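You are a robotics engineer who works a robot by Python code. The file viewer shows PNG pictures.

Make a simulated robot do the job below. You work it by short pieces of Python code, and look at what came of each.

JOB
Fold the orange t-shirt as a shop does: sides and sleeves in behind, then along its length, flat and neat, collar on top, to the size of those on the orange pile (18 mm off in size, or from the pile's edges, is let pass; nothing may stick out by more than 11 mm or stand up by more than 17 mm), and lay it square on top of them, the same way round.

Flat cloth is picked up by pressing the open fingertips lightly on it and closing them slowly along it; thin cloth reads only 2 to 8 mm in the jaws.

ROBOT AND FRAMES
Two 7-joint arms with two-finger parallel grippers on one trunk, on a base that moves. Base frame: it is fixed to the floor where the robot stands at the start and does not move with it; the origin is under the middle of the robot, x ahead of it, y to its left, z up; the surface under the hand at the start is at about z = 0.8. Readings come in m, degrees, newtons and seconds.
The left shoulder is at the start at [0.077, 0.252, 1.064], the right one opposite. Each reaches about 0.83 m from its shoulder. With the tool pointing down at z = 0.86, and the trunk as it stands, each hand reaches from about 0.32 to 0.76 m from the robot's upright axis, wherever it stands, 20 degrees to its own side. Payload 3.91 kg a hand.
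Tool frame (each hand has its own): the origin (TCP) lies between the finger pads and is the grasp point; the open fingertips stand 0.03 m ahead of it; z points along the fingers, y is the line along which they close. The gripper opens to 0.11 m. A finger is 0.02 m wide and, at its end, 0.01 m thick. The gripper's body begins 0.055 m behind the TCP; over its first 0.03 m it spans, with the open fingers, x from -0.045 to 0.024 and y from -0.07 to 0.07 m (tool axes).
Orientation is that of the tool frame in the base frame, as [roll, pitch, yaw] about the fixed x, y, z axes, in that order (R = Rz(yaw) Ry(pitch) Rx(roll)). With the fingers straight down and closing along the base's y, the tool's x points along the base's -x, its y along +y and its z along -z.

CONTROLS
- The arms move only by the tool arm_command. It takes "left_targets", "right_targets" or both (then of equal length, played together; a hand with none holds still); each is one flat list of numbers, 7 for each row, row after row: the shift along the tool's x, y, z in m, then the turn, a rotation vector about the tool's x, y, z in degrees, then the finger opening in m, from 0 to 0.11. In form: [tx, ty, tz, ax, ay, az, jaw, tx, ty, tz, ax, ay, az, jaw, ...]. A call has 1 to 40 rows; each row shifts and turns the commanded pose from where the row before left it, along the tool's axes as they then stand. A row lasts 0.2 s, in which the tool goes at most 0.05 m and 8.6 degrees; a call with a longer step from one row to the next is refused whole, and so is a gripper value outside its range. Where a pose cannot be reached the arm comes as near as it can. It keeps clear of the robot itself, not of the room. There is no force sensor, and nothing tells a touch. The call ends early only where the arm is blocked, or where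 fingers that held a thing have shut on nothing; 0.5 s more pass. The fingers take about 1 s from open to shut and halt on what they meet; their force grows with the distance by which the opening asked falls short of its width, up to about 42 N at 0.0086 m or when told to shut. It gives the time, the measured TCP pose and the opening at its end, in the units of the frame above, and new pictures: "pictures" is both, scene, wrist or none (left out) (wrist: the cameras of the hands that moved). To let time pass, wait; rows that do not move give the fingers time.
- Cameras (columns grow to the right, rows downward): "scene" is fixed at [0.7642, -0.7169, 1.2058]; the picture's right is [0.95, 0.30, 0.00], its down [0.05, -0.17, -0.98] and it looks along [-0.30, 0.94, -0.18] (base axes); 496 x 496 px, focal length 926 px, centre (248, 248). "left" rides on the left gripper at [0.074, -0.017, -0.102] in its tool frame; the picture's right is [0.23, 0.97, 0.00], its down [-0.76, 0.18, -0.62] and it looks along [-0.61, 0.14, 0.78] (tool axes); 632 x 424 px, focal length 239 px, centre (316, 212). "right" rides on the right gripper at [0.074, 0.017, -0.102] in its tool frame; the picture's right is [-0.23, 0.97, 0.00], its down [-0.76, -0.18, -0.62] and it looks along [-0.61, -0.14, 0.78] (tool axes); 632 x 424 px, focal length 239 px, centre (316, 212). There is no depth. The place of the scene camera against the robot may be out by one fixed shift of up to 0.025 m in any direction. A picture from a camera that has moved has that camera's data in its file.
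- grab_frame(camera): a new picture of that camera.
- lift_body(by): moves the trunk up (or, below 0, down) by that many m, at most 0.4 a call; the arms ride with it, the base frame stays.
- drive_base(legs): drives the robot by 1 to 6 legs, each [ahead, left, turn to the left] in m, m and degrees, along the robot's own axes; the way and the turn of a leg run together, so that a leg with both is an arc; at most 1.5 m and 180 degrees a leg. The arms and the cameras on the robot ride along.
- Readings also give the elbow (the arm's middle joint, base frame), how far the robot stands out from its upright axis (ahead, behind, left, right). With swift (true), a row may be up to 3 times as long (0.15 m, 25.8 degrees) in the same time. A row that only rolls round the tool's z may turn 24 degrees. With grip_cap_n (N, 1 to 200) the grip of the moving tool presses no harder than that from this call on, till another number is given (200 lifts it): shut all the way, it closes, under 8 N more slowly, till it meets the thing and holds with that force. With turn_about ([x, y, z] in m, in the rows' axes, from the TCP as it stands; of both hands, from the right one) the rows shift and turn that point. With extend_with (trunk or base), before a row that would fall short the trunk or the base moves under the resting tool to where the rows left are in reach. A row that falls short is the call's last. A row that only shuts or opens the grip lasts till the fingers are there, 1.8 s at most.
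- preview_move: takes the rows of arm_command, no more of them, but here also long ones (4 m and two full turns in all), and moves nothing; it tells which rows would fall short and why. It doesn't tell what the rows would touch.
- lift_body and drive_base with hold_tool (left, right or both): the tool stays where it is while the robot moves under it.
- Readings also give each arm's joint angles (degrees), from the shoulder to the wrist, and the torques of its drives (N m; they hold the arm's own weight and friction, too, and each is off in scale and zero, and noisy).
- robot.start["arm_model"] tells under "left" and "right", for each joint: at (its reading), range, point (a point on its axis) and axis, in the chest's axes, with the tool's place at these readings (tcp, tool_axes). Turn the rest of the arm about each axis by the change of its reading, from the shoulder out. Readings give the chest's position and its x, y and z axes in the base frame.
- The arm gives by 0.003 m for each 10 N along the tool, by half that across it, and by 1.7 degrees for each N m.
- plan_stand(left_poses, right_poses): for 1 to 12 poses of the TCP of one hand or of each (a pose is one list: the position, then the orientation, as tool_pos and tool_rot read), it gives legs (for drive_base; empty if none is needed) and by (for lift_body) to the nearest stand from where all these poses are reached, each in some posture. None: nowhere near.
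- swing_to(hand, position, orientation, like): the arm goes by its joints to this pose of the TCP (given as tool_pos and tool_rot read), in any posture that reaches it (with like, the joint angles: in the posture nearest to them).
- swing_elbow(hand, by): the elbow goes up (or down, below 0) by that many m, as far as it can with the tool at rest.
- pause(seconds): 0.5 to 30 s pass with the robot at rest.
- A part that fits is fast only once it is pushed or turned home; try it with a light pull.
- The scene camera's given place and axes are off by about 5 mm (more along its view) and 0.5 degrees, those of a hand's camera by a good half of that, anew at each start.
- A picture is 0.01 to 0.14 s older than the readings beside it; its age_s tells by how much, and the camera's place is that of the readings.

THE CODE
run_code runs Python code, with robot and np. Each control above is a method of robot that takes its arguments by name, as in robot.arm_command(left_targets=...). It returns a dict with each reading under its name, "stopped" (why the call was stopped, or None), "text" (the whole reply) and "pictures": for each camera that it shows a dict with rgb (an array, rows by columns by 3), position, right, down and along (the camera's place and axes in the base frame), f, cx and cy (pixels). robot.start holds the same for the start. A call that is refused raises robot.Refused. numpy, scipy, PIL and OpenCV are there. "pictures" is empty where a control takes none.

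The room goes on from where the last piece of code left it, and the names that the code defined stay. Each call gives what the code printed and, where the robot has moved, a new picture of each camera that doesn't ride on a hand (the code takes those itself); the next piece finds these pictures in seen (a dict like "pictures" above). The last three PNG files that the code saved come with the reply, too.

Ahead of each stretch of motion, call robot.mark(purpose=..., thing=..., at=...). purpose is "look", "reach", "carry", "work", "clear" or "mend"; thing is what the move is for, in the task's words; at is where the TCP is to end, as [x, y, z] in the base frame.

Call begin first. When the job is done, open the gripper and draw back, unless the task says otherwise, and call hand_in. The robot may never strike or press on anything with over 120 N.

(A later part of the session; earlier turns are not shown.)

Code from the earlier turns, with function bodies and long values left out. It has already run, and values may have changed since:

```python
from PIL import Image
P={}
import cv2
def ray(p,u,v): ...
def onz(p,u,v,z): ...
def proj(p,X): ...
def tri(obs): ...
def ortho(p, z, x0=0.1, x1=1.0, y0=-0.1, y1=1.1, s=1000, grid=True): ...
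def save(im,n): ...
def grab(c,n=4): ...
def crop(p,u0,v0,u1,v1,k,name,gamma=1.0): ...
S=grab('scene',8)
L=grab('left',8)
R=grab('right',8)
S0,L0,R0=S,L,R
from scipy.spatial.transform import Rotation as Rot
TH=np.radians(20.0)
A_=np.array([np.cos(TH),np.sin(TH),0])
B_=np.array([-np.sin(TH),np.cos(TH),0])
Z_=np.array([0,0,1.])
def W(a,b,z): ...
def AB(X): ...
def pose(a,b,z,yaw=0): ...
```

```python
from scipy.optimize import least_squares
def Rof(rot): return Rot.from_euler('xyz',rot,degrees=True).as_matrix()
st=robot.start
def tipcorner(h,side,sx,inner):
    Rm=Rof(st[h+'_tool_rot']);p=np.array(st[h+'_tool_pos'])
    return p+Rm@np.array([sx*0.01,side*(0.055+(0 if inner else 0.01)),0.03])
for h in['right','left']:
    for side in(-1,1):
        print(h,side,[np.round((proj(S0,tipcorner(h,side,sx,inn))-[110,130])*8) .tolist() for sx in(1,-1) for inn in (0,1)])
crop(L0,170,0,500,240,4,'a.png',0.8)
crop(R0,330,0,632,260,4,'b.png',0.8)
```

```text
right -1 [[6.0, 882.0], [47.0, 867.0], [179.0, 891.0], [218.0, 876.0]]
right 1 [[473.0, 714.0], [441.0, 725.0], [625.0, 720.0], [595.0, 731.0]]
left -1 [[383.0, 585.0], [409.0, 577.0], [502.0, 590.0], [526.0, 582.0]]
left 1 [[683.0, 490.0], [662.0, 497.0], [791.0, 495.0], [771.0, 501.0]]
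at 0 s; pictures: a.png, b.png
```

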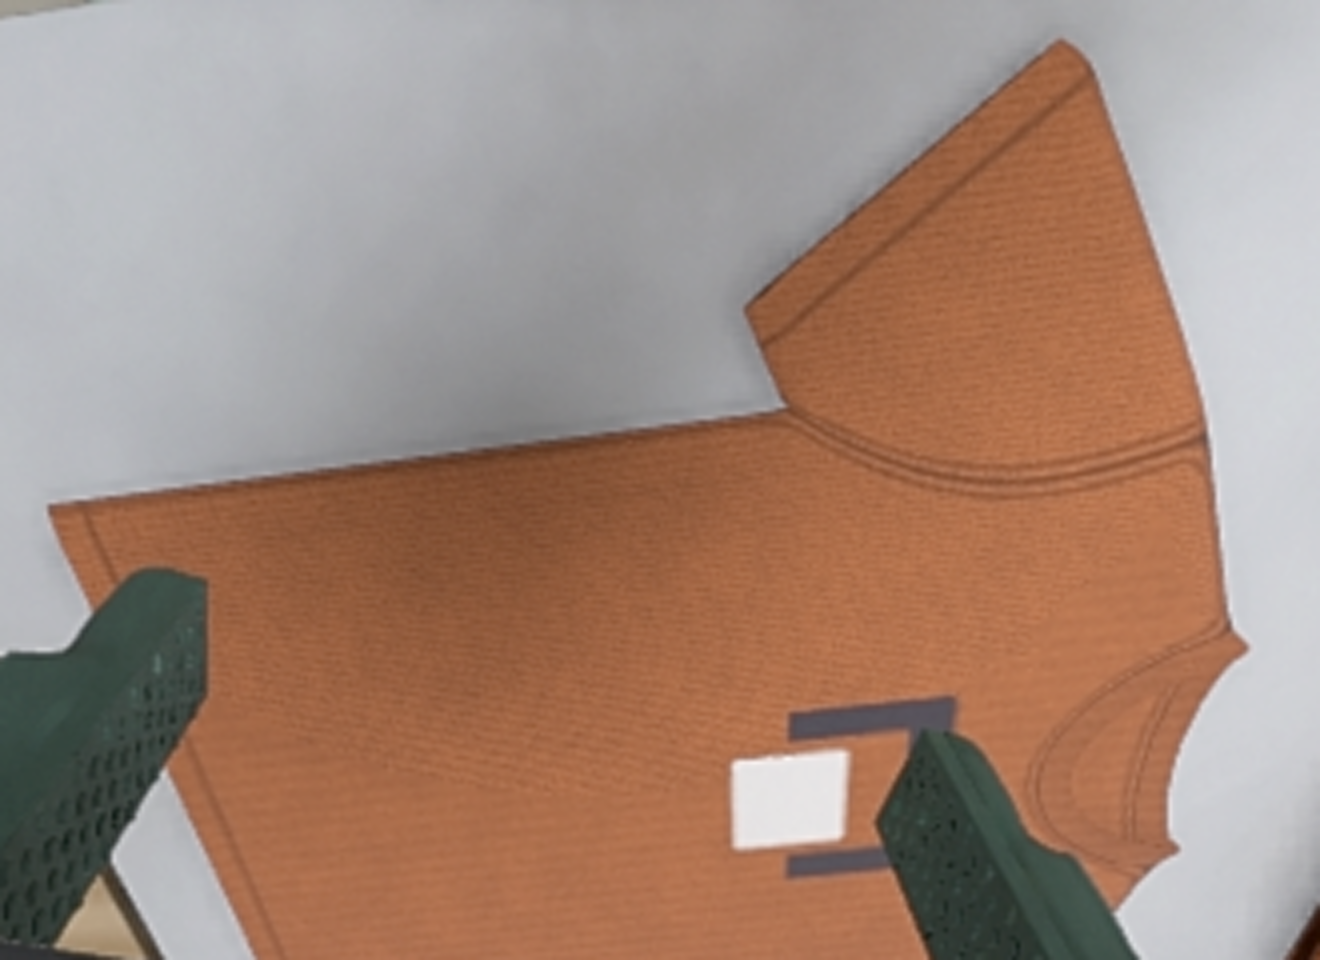

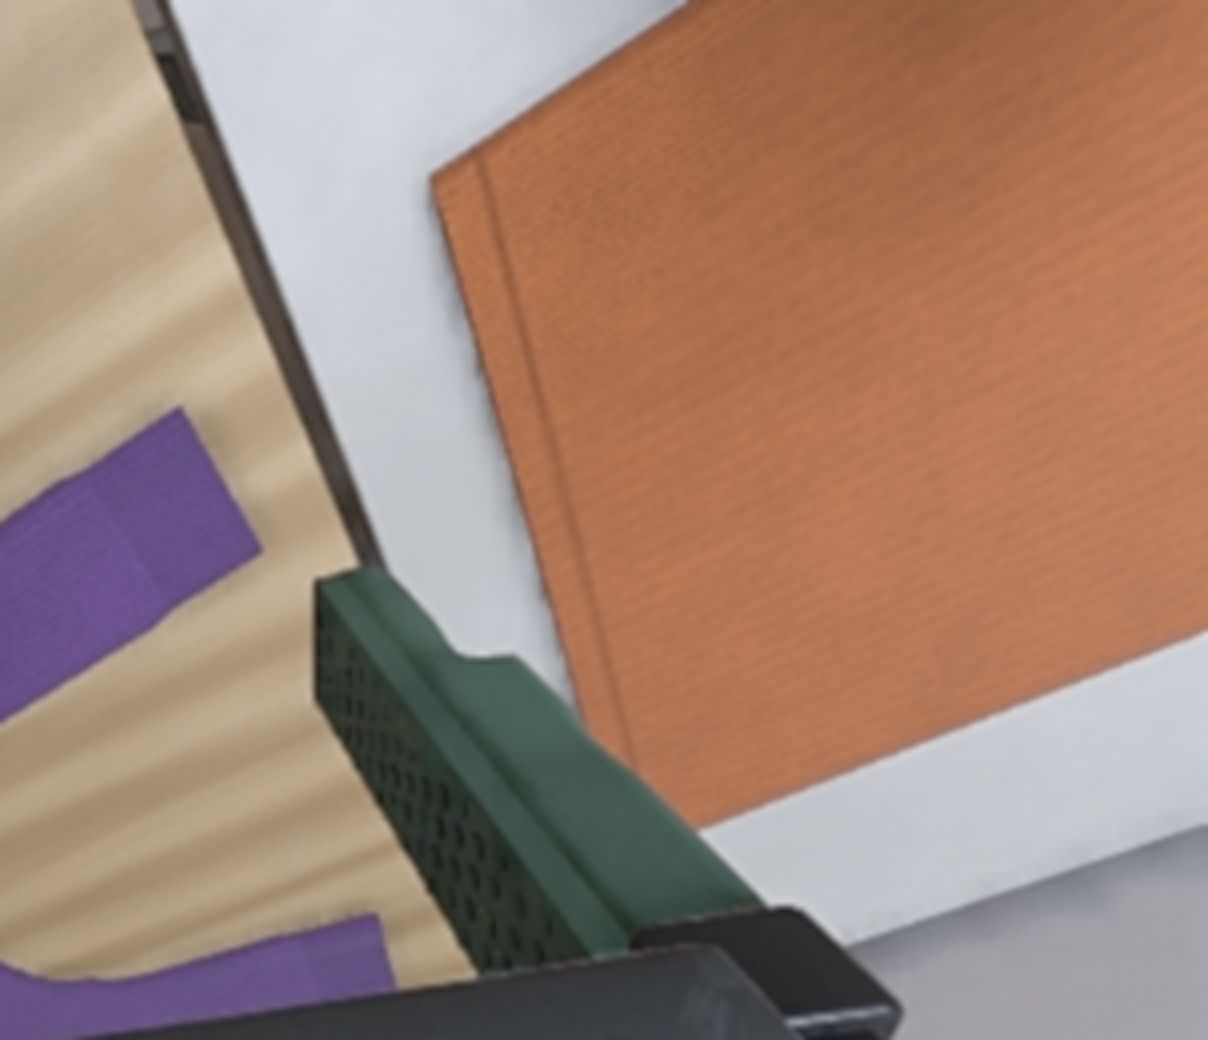

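```python
def adj(p,dp,dr):
    q=dict(p);Rm=Rot.from_rotvec(dr).as_matrix()
    q['position']=p['position']+dp
    for k in('right','down','along'): q[k]=Rm@p[k]
    return q
s4=lambda x,y:(150+x/4,320+y/4); l4=lambda x,y:(170+x/4,y/4); r4=lambda x,y:(330+x/4,y/4); s8=lambda x,y:(110+x/8,130+y/8)
feat={'hem':dict(S=s4(328,515),L=l4(49,507),R=r4(430,178)),
'tip':dict(S=s4(57,145),L=l4(1063,39)),
'pit':dict(S=s4(315,208),L=l4(790,409)),
'w1':dict(S=s4(747,220),L=l4(731,760)),'w2':dict(S=s4(728,175),L=l4(849,750)),'w3':dict(S=s4(900,220),L=l4(734,851)),'w4':dict(S=s4(874,173),L=l4(843,838)),
'c1':dict(S=s4(603,56),L=l4(1249,648)),'c2':dict(S=s4(880,53),L=l4(1180,850)),
'd1':dict(S=s4(675,198),L=l4(789,714)),'d2':dict(S=s4(950,195),L=l4(786,878)),'d3':dict(S=s4(654,141),L=l4(954,696)),
'sock':dict(S=(252,483),L=(129,146),R=r4(181,407)),'sock2':dict(S=(322,482),R=r4(262,549))}
known=[('S',tipcorner('right',-1,1,0),s8(252,960),2.0),('S',tipcorner('right',-1,-1,1),s8(450,955),2.0),
('S',tipcorner('right',1,1,1),s8(668,797),2.0),('S',tipcorner('right',1,-1,0),s8(838,795),2.0),
('S',tipcorner('left',-1,1,0),s8(583,648),2.0),('S',tipcorner('left',1,-1,0),s8(967,562),2.0),
('L',tipcorner('left',-1,1,1),l4(207,580),1.5),('L',tipcorner('left',-1,-1,1),l4(207,692),1.5),
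('L',tipcorner('left',1,1,1),l4(922,730),1.5),('L',tipcorner('left',1,-1,1),l4(876,824),1.5),
('R',tipcorner('right',1,1,1),r4(316,581),1.5),('R',tipcorner('right',1,-1,1),r4(316,697),1.5),
('R',tipcorner('right',-1,1,1),(227.5,186),1.5),('R',tipcorner('right',-1,-1,1),(237,207.5),1.5)]
cams0={'S':S0,'L':L0,'R':R0}
for c,X,uv,w in known: print(c,np.round(proj(cams0[c],X)-uv,1))
names=list(feat)
def unpack(x):
    cams={c:adj(cams0[c],x[i*6:i*6+3],x[i*6+3:i*6+6]) for i,c in enumerate('SLR')}
    return cams,x[18],x[19:].reshape(-1,3)
def res(x):
    cams,z0,pts=unpack(x);r=[]
    r+=list(x[0:3]/0.015)+list(x[3:6]/np.radians(.4))
    for i in(1,2): r+=list(x[i*6:i*6+3]/0.003)+list(x[i*6+3:i*6+6]/np.radians(.3))
    for n,X in zip(names,pts):
        for c,uv in feat[n].items(): r+=list((proj(cams[c],X)-uv)/0.6)
        r.append((X[2]-z0)/(0.003 if n in('sock','sock2','tip','c1','c2','hem','pit') else 0.001))
    for c,X,uv,w in known:
        if c=='S': r+=list((proj(cams[c],X)-uv)/w)
    return np.array(r)
x0=np.r_[np.zeros(18),0.81,np.concatenate([onz(cams0['L' if 'L' in feat[n] else 'R'],*feat[n]['L' if 'L' in feat[n] else 'R'],0.81) for n in names])]
o=least_squares(res,x0);x=o.x
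cov=np.linalg.inv(o.jac.T@o.jac)
print(o.cost,np.round(x[:18].reshape(3,6),4),x[18],np.sqrt(cov[18,18]))
cams,z0,pts=unpack(x)
for n,X in zip(names,pts): print(n,np.round(AB(X),4),[np.round(proj(cams[c],X)-uv,1) for c,uv in feat[n].items()])
SADJ=(x[0:3].copy(),x[3:6].copy())
def orthoT(p,z,a0=0.25,a1=1.0,b0=-0.05,b1=1.0,s=1200,grid=True,gamma=1.0):
    As=a1-(np.arange(int((a1-a0)*s))+.5)/s;Bs=b1-(np.arange(int((b1-b0)*s))+.5)/s
    X,Y=np.meshgrid(As,Bs,indexing='ij')
    Wd=X[...,None]*A_+Y[...,None]*B_+z*Z_
    uv=proj(p,Wd).astype(np.float32)
    uv[((Wd-p['position'])@p['along'])<=0]=-10
    im=cv2.remap(np.ascontiguousarray(p['rgb']),uv[...,0]-0.5,uv[...,1]-0.5,cv2.INTER_CUBIC)
    im=(255*(im/255.)**gamma).astype(np.uint8)
    if grid:
        ov=im.copy()
        for a in np.arange(np.ceil(a0*20)/20,a1,0.05):
            r=int(round((a1-a)*s));cv2.line(ov,(0,r),(im.shape[1],r),(0,255,255),1)
        for b in np.arange(np.ceil(b0*20)/20,b1,0.05):
            c=int(round((b1-b)*s));cv2.line(ov,(c,0),(c,im.shape[0]),(0,255,255),1)
        im=cv2.addWeighted(im,0.7,ov,0.3,0)
        for a in np.arange(np.ceil(a0*20)/20,a1,0.05): cv2.putText(im,f'{a:.2f}',(2,int(round((a1-a)*s))-2),0,0.45,(255,255,0),1)
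        for b in np.arange(np.ceil(b0*20)/20,b1,0.05): cv2.putText(im,f'{b:.2f}',(int(round((b1-b)*s))+2,12),0,0.45,(255,255,0),1)
    return im
for c in 'SLR': save(orthoT(cams[c],z0),f'o_{c}.png')
```

```text
S [-30.8  -9.7]
S [-29.   -9.9]
S [-28.3  -9. ]
S [-26.6  -9.4]
S [-24.9  -7.9]
S [-22.   -8.4]
L [ 4.  -3.7]
L [ 4.1 -1.5]
L [ 2.2 -3.3]
L [ 0.7 -2.3]
R [-4.5 -3.1]
R [-4.5 -2. ]
R [ 0.2 -6.1]
R [ 3.8 -3.1]
6.243371204752457 [[-0.0189 -0.0044  0.0024  0.0064  0.0037  0.0082]
 [-0.0001  0.0011 -0.001   0.0002 -0.      0.0036]
 [-0.0002 -0.0018 -0.0018 -0.0026  0.0006 -0.0017]] 0.8063536622867379 0.003225319640854149
hem [0.4663 0.0653 0.8055] [array([-0.2, -0.2]), array([ 0.2, -0.2]), array([-0.1,  0.3])]
tip [0.3684 0.4386 0.8054] [array([ 0.1, -0.1]), array([-0., -0.])]
pit [0.4658 0.3571 0.8047] [array([-0.2, -0.1]), array([0. , 0.2])]
w1 [0.6195 0.3311 0.8064] [array([-0.1,  0.1]), array([0. , 0.1])]
w2 [0.6198 0.3864 0.8065] [array([ 0.2, -0.1]), array([-0. , -0.3])]
w3 [0.6746 0.3311 0.8062] [array([ 0.1, -0.2]), array([-0.1, -0.3])]
w4 [0.6738 0.3863 0.8064] [array([-0.1,  0.1]), array([0. , 0.1])]
c1 [0.5884 0.5584 0.8061] [array([ 0.1, -0.1]), array([-0. , -0.1])]
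c2 [0.7039 0.5591 0.8057] [array([-0.2,  0.1]), array([0. , 0.3])]
d1 [0.5969 0.3581 0.8065] [array([0.1, 0. ]), array([ 0. , -0.1])]
d2 [0.697  0.3579 0.8064] [array([-0.1,  0.1]), array([0. , 0.1])]
d3 [0.5968 0.4324 0.8063] [array([ 0.1, -0.1]), array([-0. , -0.1])]
sock [ 0.4858 -0.036   0.8086] [array([0.1, 0.1]), array([-0.1,  0.3]), array([-0. , -0.4])]
sock2 [ 0.5584 -0.0307  0.8063] [array([-0.,  0.]), array([0.1, 0.1])]
at 0 s; pictures: o_S.png, o_L.png, o_R.png
```

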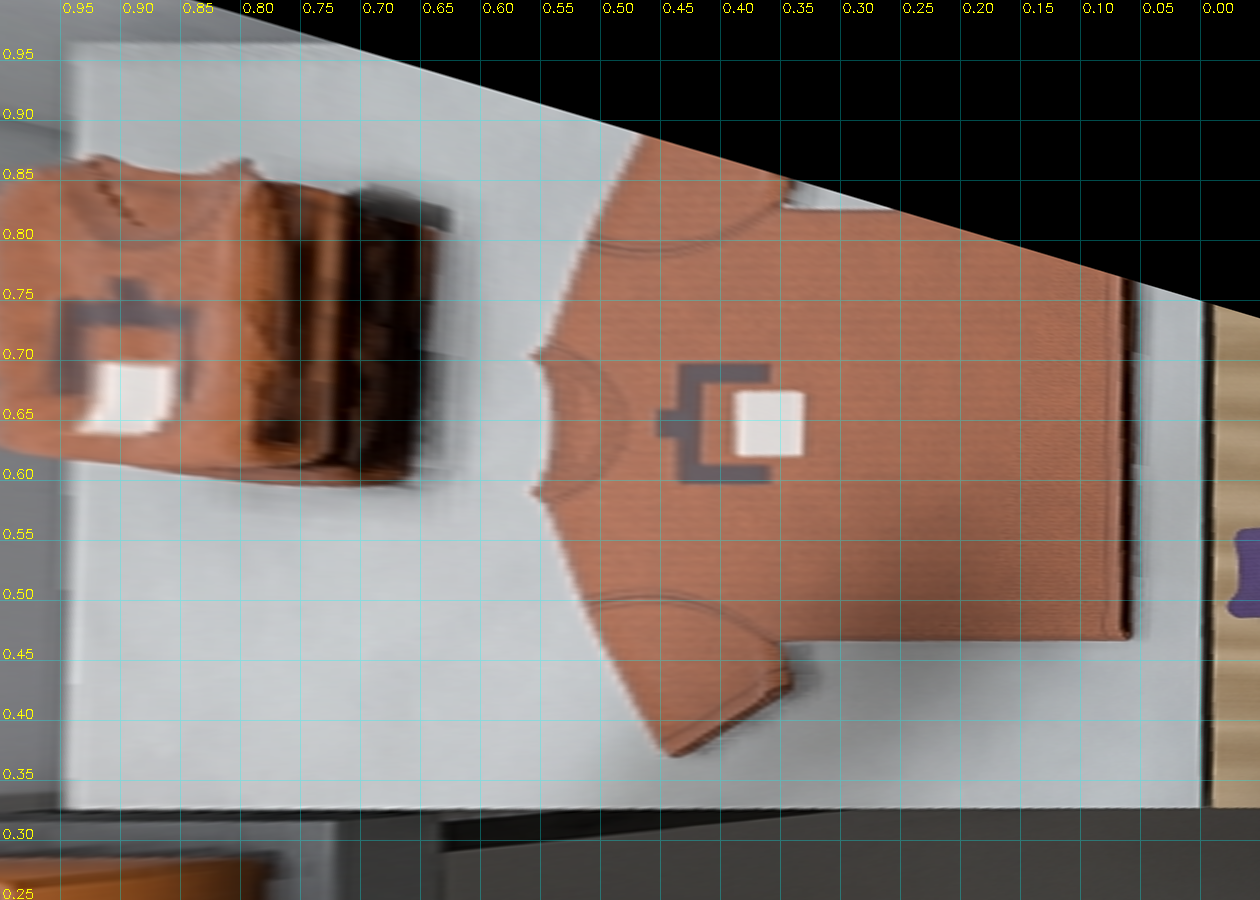

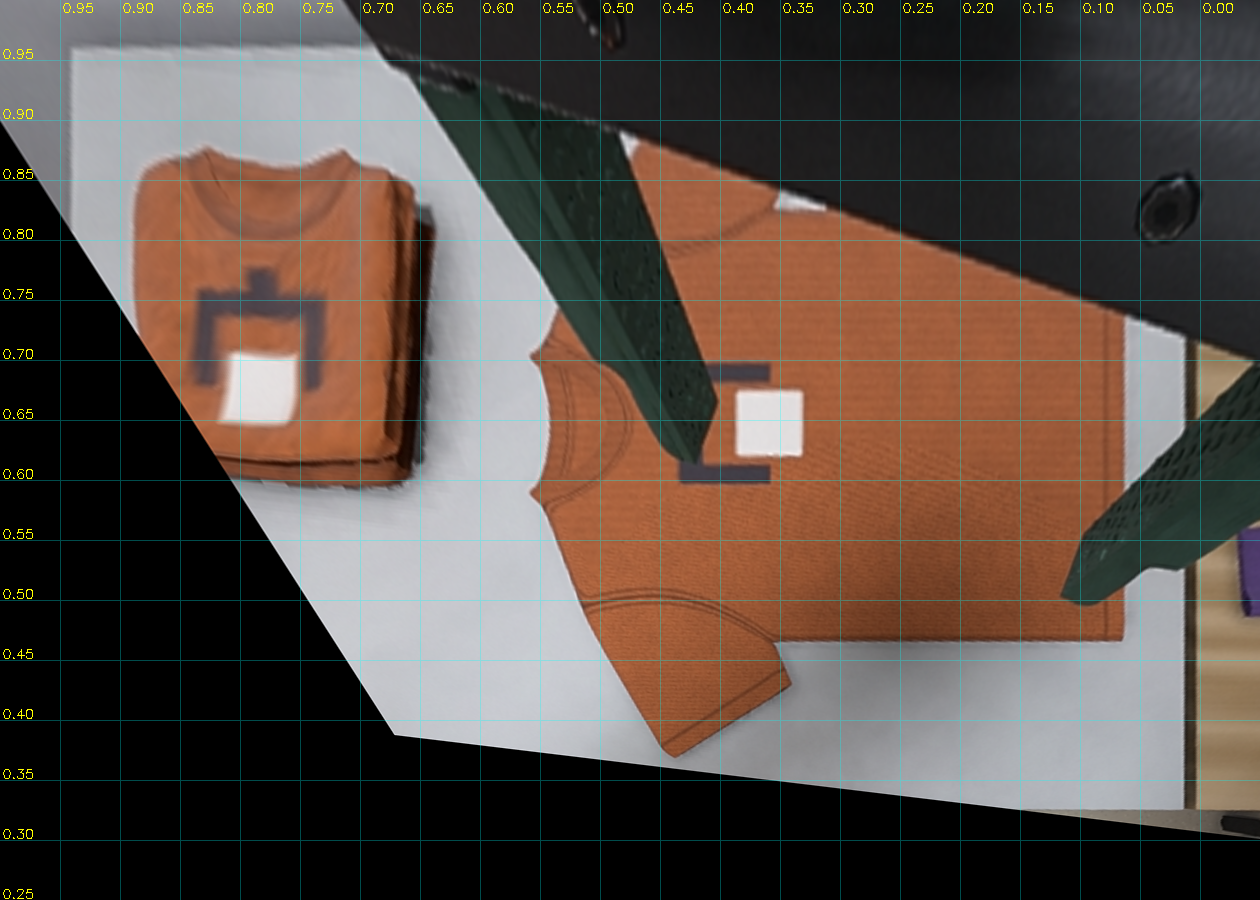

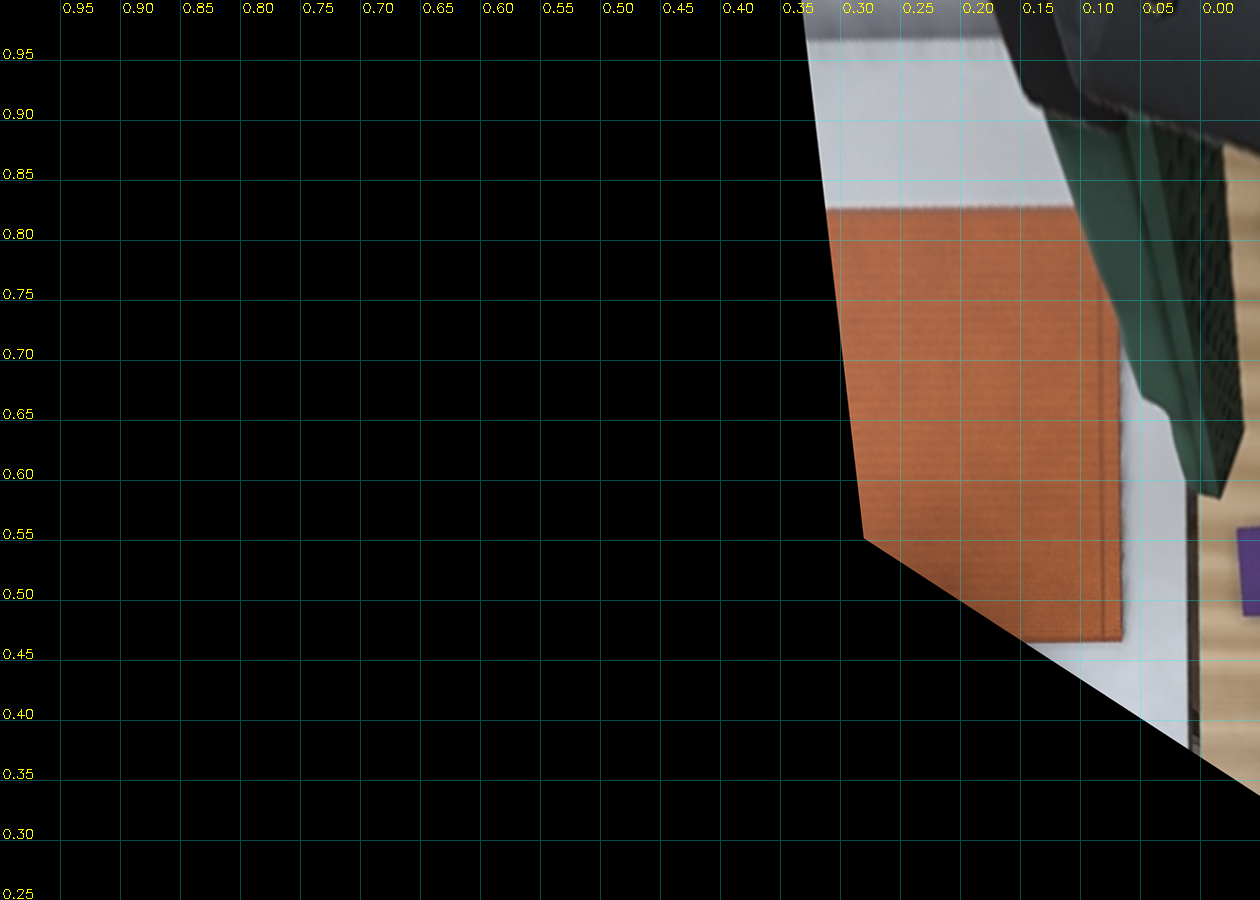

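```python
Sc,Lc,Rc=cams['S'],cams['L'],cams['R']
sp=lambda x,y:(280+x/8,265+y/8); lp=lambda x,y:(410+x/6,120+y/6)
for n,a,b in [('collar R',sp(1240,284),lp(612,846)),('collar L',sp(1143,180),lp(908,828)),
  ('w nearL',sp(235,168),lp(1268,332)),('w nearR',sp(268,228),lp(1055,350)),('w farR',sp(497,234),lp(928,505)),('w farL',sp(472,182),lp(1110,488)),
  ('stem',sp(757,198),lp(915,652)),('hemR bottom',sp(1140,443),lp(472,752)),('hemR top',sp(1190,362),lp(492,803))]:
    X,e=tri([(Sc,*a),(Lc,*b)]);print(n,np.round(AB(X),4),e)
save(orthoT(Lc,0.835,0.55,0.9,0.58,0.93,3000,gamma=.8),'a.png')
save(orthoT(Sc,0.835,0.55,0.9,0.58,0.93,3000,gamma=.8),'b.png')
```

```text
collar R [0.8421 0.6863 0.8311] [array([-0. ,  0.1]), array([0. , 0.1])]
collar L [0.8433 0.7921 0.8323] [array([-0. ,  0.1]), array([-0.,  0.])]
w nearL [0.6227 0.773  0.8408] [array([-0.3,  0.3]), array([0. , 0.4])]
w nearR [0.6249 0.7221 0.8373] [array([-0.5,  0.5]), array([0.1, 0.7])]
w farR [0.6772 0.7133 0.838 ] [array([-0.1,  0.2]), array([0. , 0.2])]
w farL [0.6776 0.7652 0.8384] [array([-0.4,  0.4]), array([0.1, 0.5])]
stem [0.7408 0.7394 0.8397] [array([-0.3,  0.4]), array([0.1, 0.4])]
hemR bottom [0.8097 0.6382 0.8068] [array([-0. ,  0.1]), array([-0.,  0.])]
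hemR top [0.8201 0.6393 0.8242] [array([-0.2,  0.3]), array([0.1, 0.3])]
at 0 s; pictures: a.png, b.png
```

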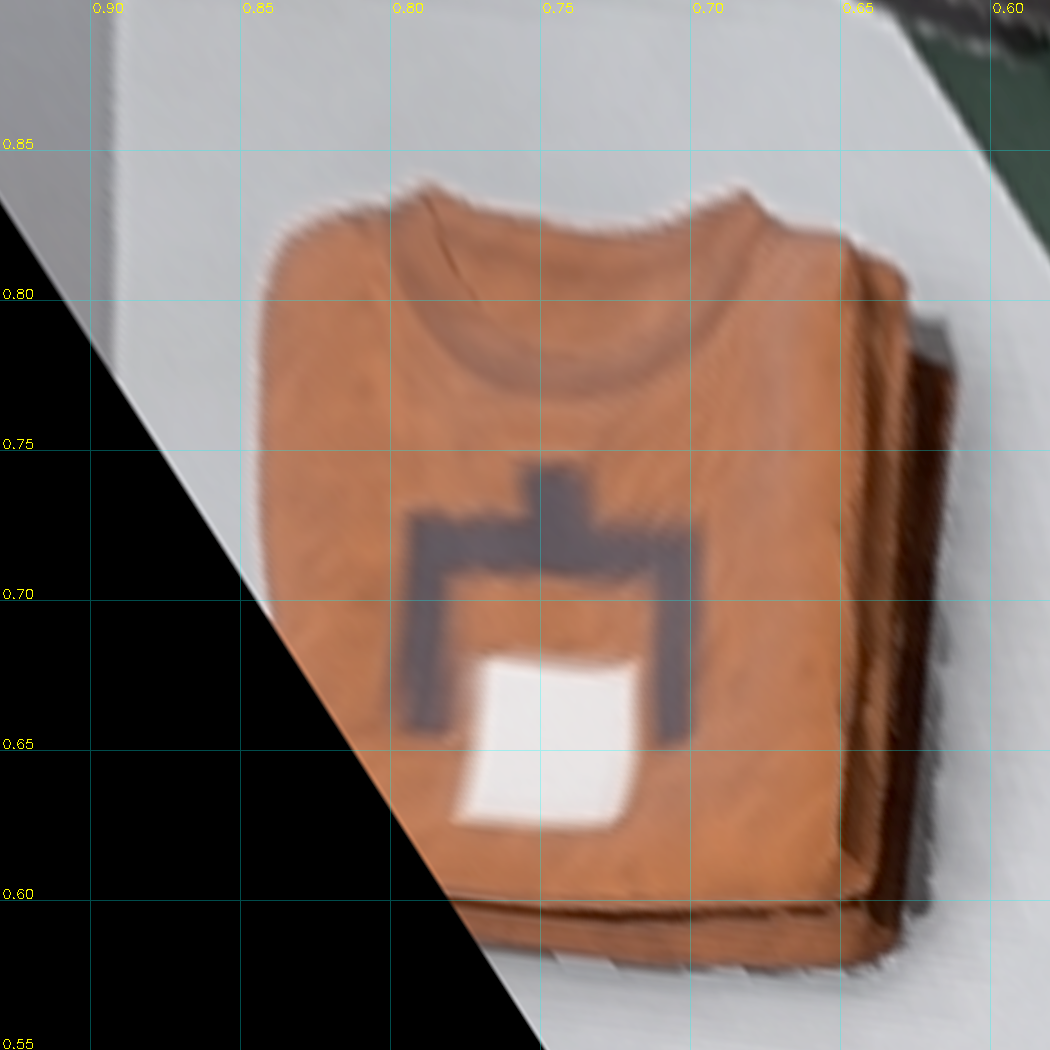

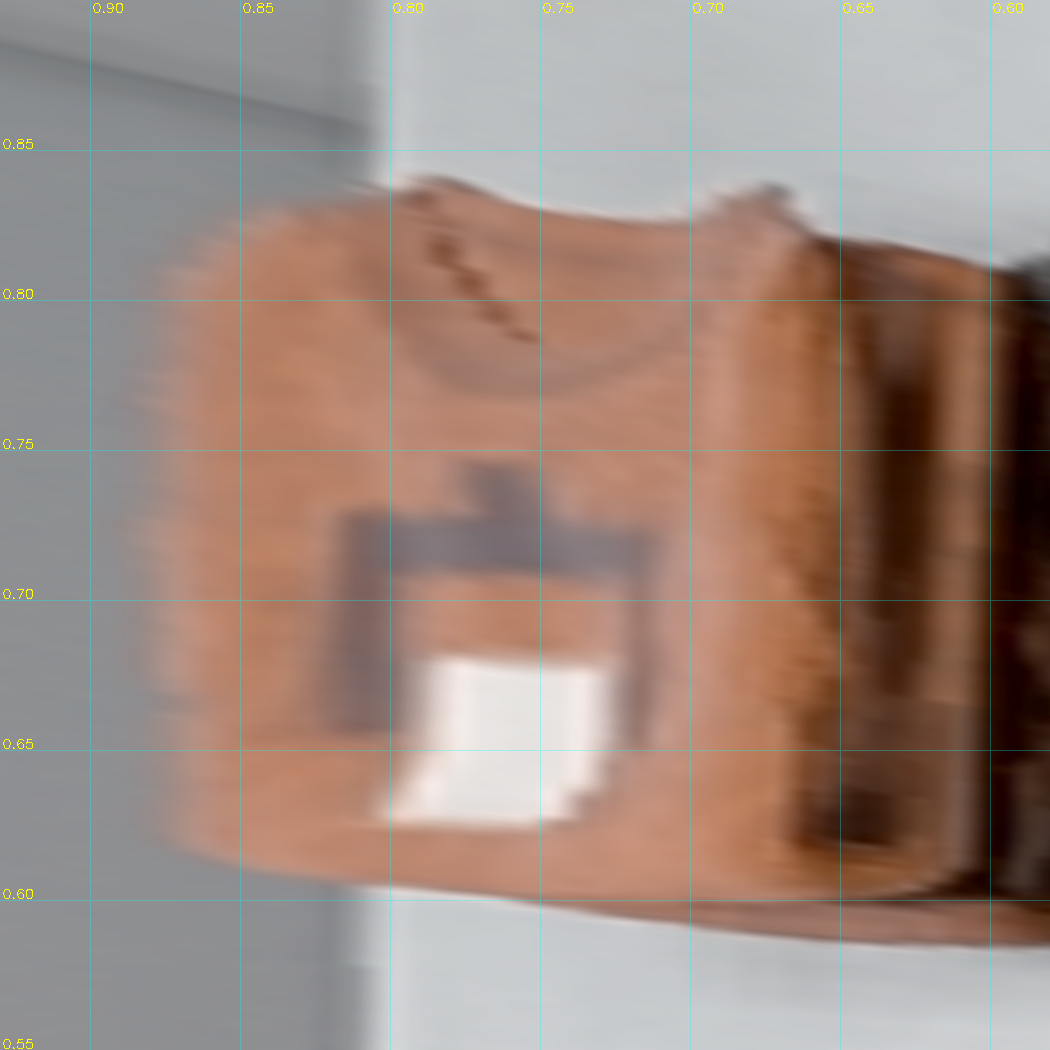

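```python
def Rtool(yaw=0,tilt=0,tdir=0):
    # yaw: about z from 'closing along b, camera toward robot'; tilt: fingers lean toward horizontal direction tdir (deg from +a)
    R0=np.stack([-A_,B_,-Z_],1)
    Ry=Rot.from_rotvec(Z_*np.radians(yaw)).as_matrix()
    d=np.cos(np.radians(tdir))*A_+np.sin(np.radians(tdir))*B_
    ax=np.cross(-Z_,d)
    return Rot.from_rotvec(ax*np.radians(tilt)).as_matrix()@Ry@R0
def pose(a,b,z,yaw=0,tilt=0,tdir=0): return [float(v) for v in W(a,b,z)]+[float(v) for v in Rot.from_matrix(Rtool(yaw,tilt,tdir)).as_euler('xyz',degrees=True)]
def stand(l,r,nm=''):
    kw={}
    if l: kw['left_poses']=l
    if r: kw['right_poses']=r
    o=robot.plan_stand(**kw)
    if o['legs'] is None: print(nm,None);return
    x,y,h=cur_base()
    for f,s,t in o['legs']:
        hh=np.radians(h);x+=f*np.cos(hh)-s*np.sin(hh);y+=f*np.sin(hh)+s*np.cos(hh);h+=t
    print(nm,o['legs'],'by',o['by'],'ab',np.round(AB([x,y,0])[:2],3),'head',round(h-20,1))
last=robot.start
def cur_base(): return last['robot x, y, heading']
for a in(0.7,0.75,0.78,0.81):
  for yl,yr,t in[(0,0,0),(0,0,20),(0,0,35),(-90,90,0),(90,90,0),(90,-90,0),(-45,45,0)]:
    stand([pose(a,.82,.88,yl,t)],[pose(a,.66,.88,yr,t)],f'{a} {yl} {yr} {t}')
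```

```text
0.7 0 0 0 [[0.075, 0.525, 0.0], [0.0, 0.0, 30.0]] by 0.0 ab [0.25  0.466] head 9.9
0.7 0 0 20 [[0.075, 0.525, 0.0], [0.0, 0.0, 30.0]] by 0.0 ab [0.25  0.466] head 9.9
0.7 0 0 35 [[0.0, 0.525, 0.0], [0.0, 0.0, 30.0]] by 0.0 ab [0.179 0.491] head 9.9
0.7 -90 90 0 [[0.075, 0.525, 0.0], [0.0, 0.0, 30.0]] by 0.0 ab [0.25  0.466] head 9.9
0.7 90 90 0 [[0.075, 0.525, 0.0], [0.0, 0.0, 30.0]] by 0.0 ab [0.25  0.466] head 9.9
0.7 90 -90 0 [[0.075, 0.525, 0.0], [0.0, 0.0, 30.0]] by 0.0 ab [0.25  0.466] head 9.9
0.7 -45 45 0 [[0.075, 0.525, 0.0], [0.0, 0.0, 30.0]] by 0.0 ab [0.25  0.466] head 9.9
0.75 0 0 0 [[0.075, 0.525, 0.0], [0.0, 0.0, 30.0]] by 0.0 ab [0.25  0.466] head 9.9
0.75 0 0 20 [[0.075, 0.525, 0.0], [0.0, 0.0, 30.0]] by 0.0 ab [0.25  0.466] head 9.9
0.75 0 0 35 [[0.075, 0.525, 0.0], [0.0, 0.0, 30.0]] by 0.0 ab [0.25  0.466] head 9.9
0.75 -90 90 0 [[0.075, 0.525, 0.0], [0.0, 0.0, 30.0]] by 0.0 ab [0.25  0.466] head 9.9
0.75 90 90 0 [[0.075, 0.525, 0.0], [0.0, 0.0, 30.0]] by 0.0 ab [0.25  0.466] head 9.9
0.75 90 -90 0 [[0.075, 0.525, 0.0], [0.0, 0.0, 30.0]] by 0.0 ab [0.25  0.466] head 9.9
0.75 -45 45 0 [[0.075, 0.525, 0.0], [0.0, 0.0, 30.0]] by 0.0 ab [0.25  0.466] head 9.9
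0.78 0 0 0 [[0.075, 0.525, 0.0], [0.0, 0.0, 30.0]] by 0.0 ab [0.25  0.466] head 9.9
0.78 0 0 20 [[0.075, 0.525, 0.0], [0.0, 0.0, 30.0]] by 0.0 ab [0.25  0.466] head 9.9
0.78 0 0 35 [[0.075, 0.525, 0.0], [0.0, 0.0, 30.0]] by 0.0 ab [0.25  0.466] head 9.9
0.78 -90 90 0 [[0.075, 0.525, 0.0], [0.0, 0.0, 30.0]] by 0.0 ab [0.25  0.466] head 9.9
0.78 90 90 0 [[0.075, 0.525, 0.0], [0.0, 0.0, 30.0]] by 0.0 ab [0.25  0.466] head 9.9
0.78 90 -90 0 [[0.075, 0.525, 0.0], [0.0, 0.0, 30.0]] by 0.0 ab [0.25  0.466] head 9.9
0.78 -45 45 0 [[0.075, 0.525, 0.0], [0.0, 0.0, 30.0]] by 0.0 ab [0.25  0.466] head 9.9
0.81 0 0 0 [[0.15, 0.525, 0.0], [0.0, 0.0, 30.0]] by 0.1 ab [0.32 0.44] head 9.9
0.81 0 0 20 [[0.075, 0.525, 0.0], [0.0, 0.0, 30.0]] by 0.0 ab [0.25  0.466] head 9.9
0.81 0 0 35 [[0.075, 0.525, 0.0], [0.0, 0.0, 30.0]] by 0.0 ab [0.25  0.466] head 9.9
0.81 -90 90 0 [[0.15, 0.525, 0.0], [0.0, 0.0, 30.0]] by 0.1 ab [0.32 0.44] head 9.9
0.81 90 90 0 [[0.15, 0.525, 0.0], [0.0, 0.0, 30.0]] by 0.1 ab [0.32 0.44] head 9.9
0.81 90 -90 0 [[0.15, 0.525, 0.0], [0.0, 0.0, 30.0]] by 0.1 ab [0.32 0.44] head 9.9
0.81 -45 45 0 [[0.15, 0.525, 0.0], [0.0, 0.0, 30.0]] by 0.1 ab [0.32 0.44] head 9.9
at 0 s; pictures: scene
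```

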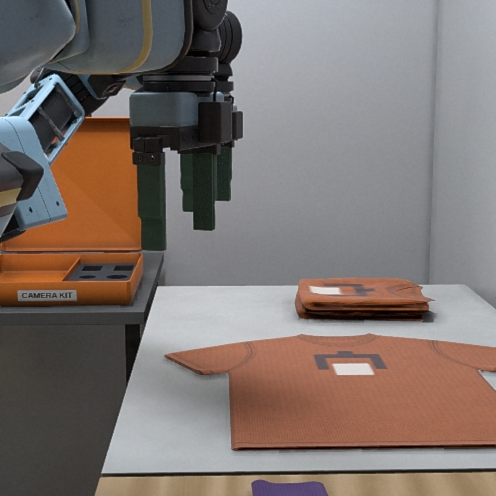

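```python
AM=robot.start['arm_model']
def fk(h,q):
    m=AM[h];Rm=np.eye(3);t=np.zeros(3);ax=[];pt=[]
    for i in range(7):
        a=np.array(m['axis'][i]);a=a/np.linalg.norm(a);p=np.array(m['point'][i])
        ax.append(Rm@a);pt.append(Rm@p+t)
        Ri=Rot.from_rotvec(a*np.radians(q[i]-m['at'][i])).as_matrix()
        t=t+Rm@(p-Ri@p);Rm=Rm@Ri
    return Rm@np.array(m['tcp'])+t,Rm@np.array(m['tool_axes']).T,np.array(ax),np.array(pt)
CH_R=np.array(st['chest axes']).T;CH_p=np.array(st['chest position'])
print(CH_R@fk('left',st['left_joint angles'])[0]+CH_p, np.round(CH_R@fk('left',st['left_joint angles'])[1],2))
def chest(a,b,head,dz=0):
    Rz=Rot.from_rotvec(Z_*np.radians(20+head)).as_matrix()
    return W(a,b,dz)+Rz@CH_p,Rz@CH_R
def ik(h,p,Rm,q0,ch,it=60):
    cp,cR=ch;pt=cR.T@(p-cp);Rt=cR.T@Rm;q=np.array(q0,float);rg=np.array(AM[h]['range'])
    mid=rg.mean(1);half=(rg[:,1]-rg[:,0])/2
    for k in range(it):
        x,Rx,ax,pts=fk(h,q)
        e=np.r_[pt-x,0.25*Rot.from_matrix(Rt@Rx.T).as_rotvec()]
        J=np.vstack([np.cross(ax,x-pts).T,0.25*ax.T])
        Ji=J.T@np.linalg.inv(J@J.T+1e-4*np.eye(6))
        g=-((q-mid)/half)**7*0.05
        dq=Ji@e+(np.eye(7)-Ji@J)@g*(k<it-8)
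        dq=np.degrees(dq);dq*=min(1,12/max(1e-9,abs(dq).max()))
        q=np.clip(q+dq,rg[:,0]+2,rg[:,1]-2)
    x,Rx,ax,pts=fk(h,q)
    return q,np.linalg.norm(pt-x),np.degrees(np.linalg.norm(Rot.from_matrix(Rt@Rx.T).as_rotvec())),AB(cR@pts[3]+cp)
def chain(h,ps,ch,q=None):
    q=st[h+'_joint angles'] if q is None else q
    for a,b,z,*o in ps:
        q,e,er,el=ik(h,W(a,b,z),Rtool(*o),q,ch)
        print(h,(a,b,z,*o),np.round(q).astype(int),f'{e:.3f} {er:.1f}',np.round(el,2))
    return q
ch=chest(0.07,0.295,0)
for s in(1,-1):
  chain('left',[(.48,.6,1.0,-45*s),(.546,.51,.83,-90*s),(.42,.51,1.05,-90*s),(.40,.51,1.24,-90*s),(.6,.51,1.04,-90*s),(.78,.51,.84,-90*s)],ch)
  chain('right',[(.5,.2,1.0,45*s),(.546,.08,.83,90*s),(.42,.08,1.05,90*s),(.40,.08,1.24,90*s),(.6,.08,1.04,90*s),(.78,.08,.84,90*s)],ch)
```

```text
[0.31581557 0.41257959 1.08613695] [[-1.  0. -0.]
 [ 0.  1.  0.]
 [ 0.  0. -1.]]
left (0.48, 0.6, 1.0, -45) [  7 125  36 123 120 -78   3] 0.000 0.0 [0.26 0.81 1.24]
left (0.546, 0.51, 0.83, -90) [-36 138  54 113  98 -65 -25] 0.000 0.0 [0.4  0.75 1.15]
left (0.42, 0.51, 1.05, -90) [ -5 128  68 130 127 -87 -20] 0.000 0.0 [0.29 0.79 1.24]
left (0.4, 0.51, 1.24, -90) [  11  138   71  103  145 -109  -29] 0.000 0.0 [0.25 0.75 1.31]
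left (0.6, 0.51, 1.04, -90) [-23 142  68  93 117 -90 -40] 0.000 0.0 [0.38 0.73 1.22]
left (0.78, 0.51, 0.84, -90) [-58 145  83  47  94 -84 -62] 0.174 16.3 [0.44 0.71 1.06]
right (0.5, 0.2, 1.0, 45) [ 139   30  -87  112  -72   95 -142] 0.000 0.0 [ 0.44 -0.1   1.15]
right (0.546, 0.08, 0.83, 90) [ 126   47 -103  113  -91   80 -170] 0.000 34.5 [ 0.39 -0.18  1.08]
right (0.42, 0.08, 1.05, 90) [ 122   47  -52  129  -63  113 -170] 0.019 11.7 [ 0.39 -0.18  1.08]
right (0.4, 0.08, 1.24, 90) [ 156   39  -60  101  -43  113 -170] 0.052 20.4 [ 0.37 -0.15  1.23]
right (0.6, 0.08, 1.04, 90) [ 126   37  -66   92  -85  113 -170] 0.011 42.7 [ 0.43 -0.14  1.09]
right (0.78, 0.08, 0.84, 90) [ 119   11  -89   31  -92   87 -170] 0.001 80.8 [0.48 0.01 1.04]
left (0.48, 0.6, 1.0, 45) [ 11 129  30 123 123 -74  91] 0.000 0.0 [0.25 0.8  1.26]
left (0.546, 0.51, 0.83, 90) [-32 140  49 113 100 -61 154] 0.000 0.0 [0.4  0.74 1.16]
left (0.42, 0.51, 1.05, 90) [  6 132  54 130 131 -80 155] 0.000 0.0 [0.27 0.78 1.27]
left (0.4, 0.51, 1.24, 90) [  19  140   60  103  149 -105  145] 0.000 0.0 [0.22 0.74 1.33]
left (0.6, 0.51, 1.04, 90) [-20 143  64  93 120 -88 139] 0.000 0.0 [0.38 0.72 1.23]
left (0.78, 0.51, 0.84, 90) [-58 145  83  47  95 -84 118] 0.174 16.3 [0.44 0.71 1.06]
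right (0.5, 0.2, 1.0, -45) [144  30 -93 112 -69  91 -53] 0.000 0.0 [ 0.43 -0.1   1.18]
right (0.546, 0.08, 0.83, -90) [ 126   47 -103  113  -91   80  -25] 0.000 0.0 [ 0.39 -0.18  1.07]
right (0.42, 0.08, 1.05, -90) [148  54 -82 130 -59 102 -10] 0.000 0.0 [ 0.34 -0.21  1.16]
right (0.4, 0.08, 1.24, -90) [168  44 -81 103 -41 113 -14] 0.025 5.7 [ 0.33 -0.17  1.25]
right (0.6, 0.08, 1.04, -90) [146  40 -95  93 -71  99 -36] 0.000 0.0 [ 0.4  -0.15  1.17]
right (0.78, 0.08, 0.84, -90) [121  10 -98  28 -83  85 -72] 0.000 0.0 [0.48 0.01 1.05]
at 0 s; pictures: none, as the robot has not moved
```

```python
rng=np.random.default_rng(0)
def allik(h,p,Rm,ch,n=40):
    rg=np.array(AM[h]['range']);out=[]
    for i in range(n):
        q,e,er,el=ik(h,p,Rm,rng.uniform(rg[:,0],rg[:,1]),ch,80)
        if e<0.002 and er<1 and not any(abs(q-o[0]).max()<15 for o in out): out.append((q,el))
    return out
for yaw in(-90,90):
  for q,el in allik('left',W(.546,.51,.9),Rtool(yaw),ch): print(yaw,np.round(q).astype(int),np.round(el,2))
print()
for yaw in(-90,):
  for q,el in allik('left',W(.76,.51,.84),Rtool(yaw),ch): print(yaw,np.round(q).astype(int),np.round(el,2))
```

```text
-90 [-28 137  57 113 -74  72 152] [0.38 0.76 1.18]
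-90 [112  47 -73 113 -92 102 155] [0.39 0.77 1.03]
-90 [-22 141  49 113 110 -66 -30] [0.38 0.74 1.21]
-90 [ 115   47  -76  113   89 -100  -25] [0.39 0.77 1.04]
-90 [ 145   46 -113  113  -78   78  153] [0.38 0.77 1.15]
-90 [-37 134  69 113 101 -79 -26] [0.38 0.77 1.14]
-90 [ 137   48 -104  113   98  -84  -26] [0.39 0.77 1.12]
90 [-24 139  52 113 -72  68 -29] [0.38 0.75 1.2 ]
90 [ 138   47 -105  113  -81   83  -26] [0.39 0.77 1.12]
90 [-21 141  48 113 111 -65 149] [0.38 0.74 1.21]
90 [130  48 -96 113  95 -88 155] [0.39 0.78 1.1 ]
90 [116  48 -77 113 -91  99 -25] [0.39 0.77 1.04]
90 [ 114   47  -75  113   88 -100  155] [0.39 0.77 1.04]

-90 [112  17 -70  44  71 -95 -65] [0.47 0.62 1.02]
-90 [119  18 -90  44 -92  87 117] [0.47 0.62 1.05]
-90 [ 106   13  -50   44 -127  101  112] [0.47 0.6  0.99]
-90 [ 100  -14   28   44  -33 -107  -99] [0.46 0.48 0.97]
-90 [ 100    6  -27   44   29 -107  -76] [0.46 0.57 0.96]
-90 [132 -21 127  44  59  74  74] [0.46 0.45 1.1 ]
-90 [120  18 -94  44  92 -86 -63] [0.47 0.62 1.05]
-90 [104 -19  46  44 129 102  76] [0.46 0.46 0.99]
at 0 s; pictures: none, as the robot has not moved
```

```python
def show(r):
    global last
    if 'left_tool_pos' in r: last=r
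    print('t',r.get('time'),'stopped',r['stopped'])
    for h in('left','right'):
        print(h,np.round(AB(r[h+'_tool_pos']),4),r[h+'_tool_rot'],'gap',r[h+'_finger_gap'],'q',r[h+'_joint angles'],'tq',r[h+'_joint torques'],'el',np.round(AB(r[h+'_elbow']),2))
    x,y,hd=r['robot x, y, heading'];print('base',np.round(AB([x,y,0])[:2],3),round(hd-20,1),'chest',np.round(AB(r['chest position']),3),r['stands out'])
def leg_to(a,b,head):
    x,y,h=last['robot x, y, heading'];d=W(a,b,0)[:2]-[x,y];t=np.radians(20+head-h);m=np.radians(h)+t/2
    v=np.array([[np.cos(m),np.sin(m)],[-np.sin(m),np.cos(m)]])@d/np.sinc(t/2/np.pi)
    return [float(v[0]),float(v[1]),float(np.degrees(t))]
lg=leg_to(0.07,0.295,0);print(lg)
robot.mark(purpose='reach',thing='orange t-shirt',at=[float(v) for v in W(.546,.08,.83)])
r=robot.drive_base(legs=[lg]);show(r)
L1=grab('left');R1=grab('right')
save(orthoT(L1,0.806,0.2,1.0,-0.05,1.1,1000),'a.png');save(orthoT(R1,0.806,0.2,1.0,-0.05,1.1,1000),'b.png')
```

```text
[0.018459979436665417, 0.30602358001187274, 20.1]
t 3.3 stopped None
left [0.3855 0.7118 1.0866] [179.8, -0.1, -160.1] gap 0.11 q [54.7, 117.0, 3.8, 123.2, 126.5, -98.1, 31.0] tq [4.63, 11.99, 5.79, -3.65, 0.02, -0.05, -0.06] el [0.12 0.85 1.22]
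right [0.4975 0.3497 1.1035] [-179.9, 0.4, -159.7] gap 0.11 q [151.9, 4.0, -85.5, 84.0, -61.3, 98.9, -96.8] tq [15.13, 3.13, 7.51, -2.7, -0.08, 0.23, 0.07] el [0.44 0.05 1.23]
base [0.069 0.298] 0.0 chest [0.13  0.299 1.074] [0.48, 0.31, 0.63, 0.32]
at 3 s; pictures: scene, a.png, b.png
```

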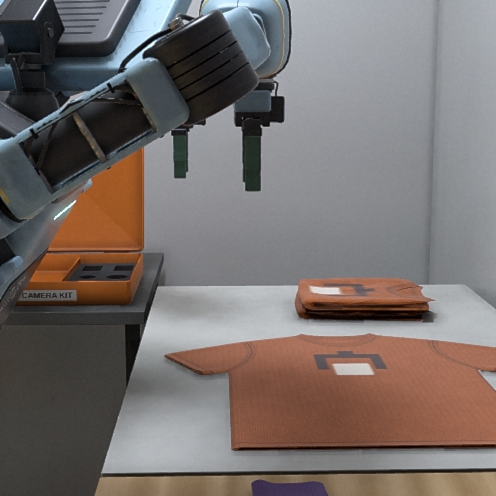

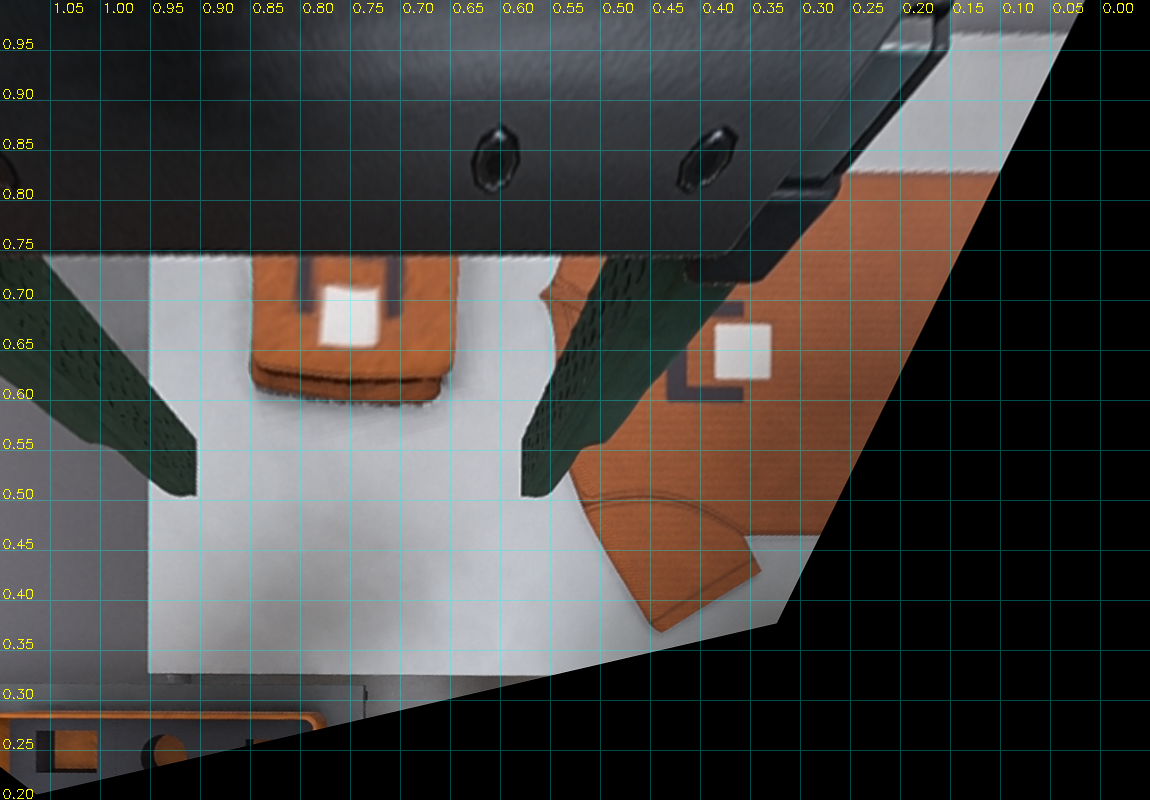

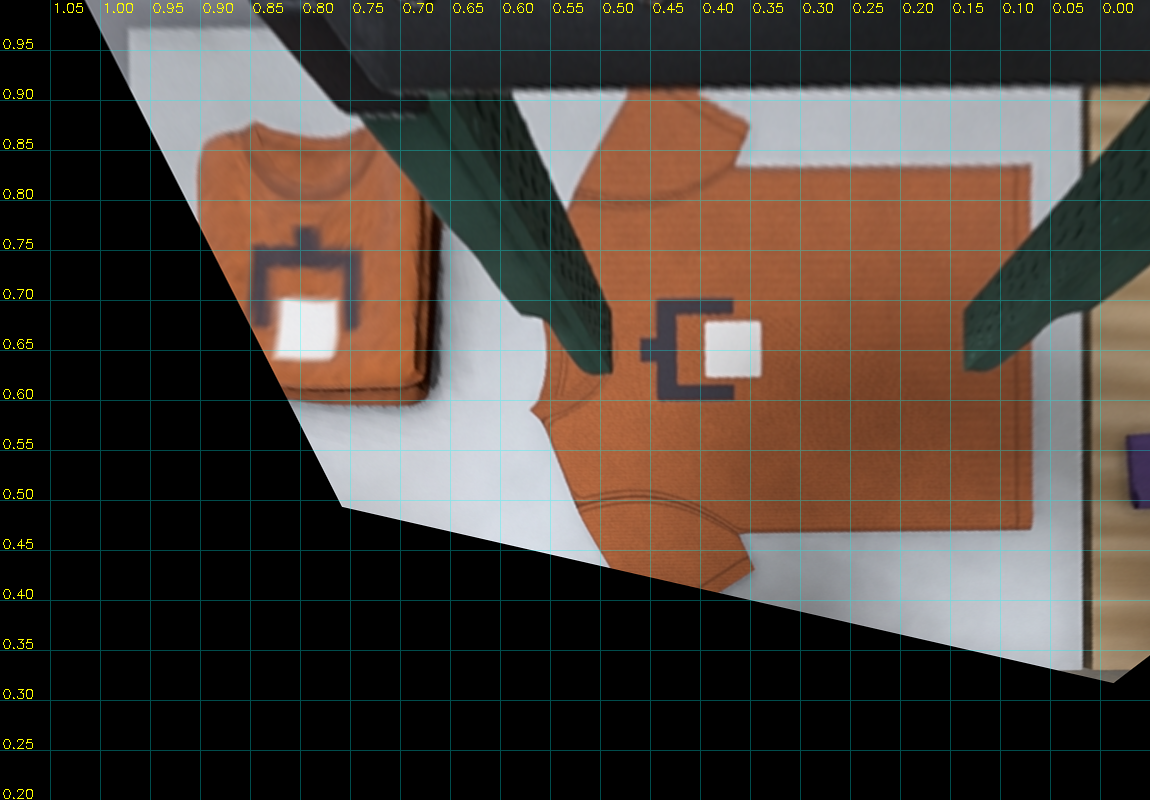

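```python
r1=last
crop(L1,0,60,316,300,4,'a.png',0.8)
crop(R1,110,0,440,290,4,'b.png',0.8)
crop(R1,380,30,632,250,5,'c.png',0.8)
for n,X in zip(names,pts): print(n,np.round(proj(L1,X),1),np.round(proj(R1,X),1))
```

```text
hem [-195.3   30.8] [136.7 107.7]
tip [104.4  19.3] [366.7 -60. ]
pit [63.7 87.3] [315.4  59. ]
w1 [ 81.9 175.3] [320.4 159.7]
w2 [115.3 181.3] [350.6 153.6]
w3 [ 92.3 199.3] [326.3 184.6]
w4 [122.9 204.1] [354.2 178.9]
c1 [211.1 184.7] [453.9 113.6]
c2 [213.7 229. ] [446.3 174.6]
d1 [ 94.1 167.4] [332.7 145.1]
d2 [110.7 210.6] [341.6 191.4]
d3 [139.4 175.5] [375.5 135.7]
sock [-286.8   26.9] [ 91.3 134. ]
sock2 [-213.1   90. ] [125.5 170. ]
at 3 s; pictures: a.png, b.png, c.png
```

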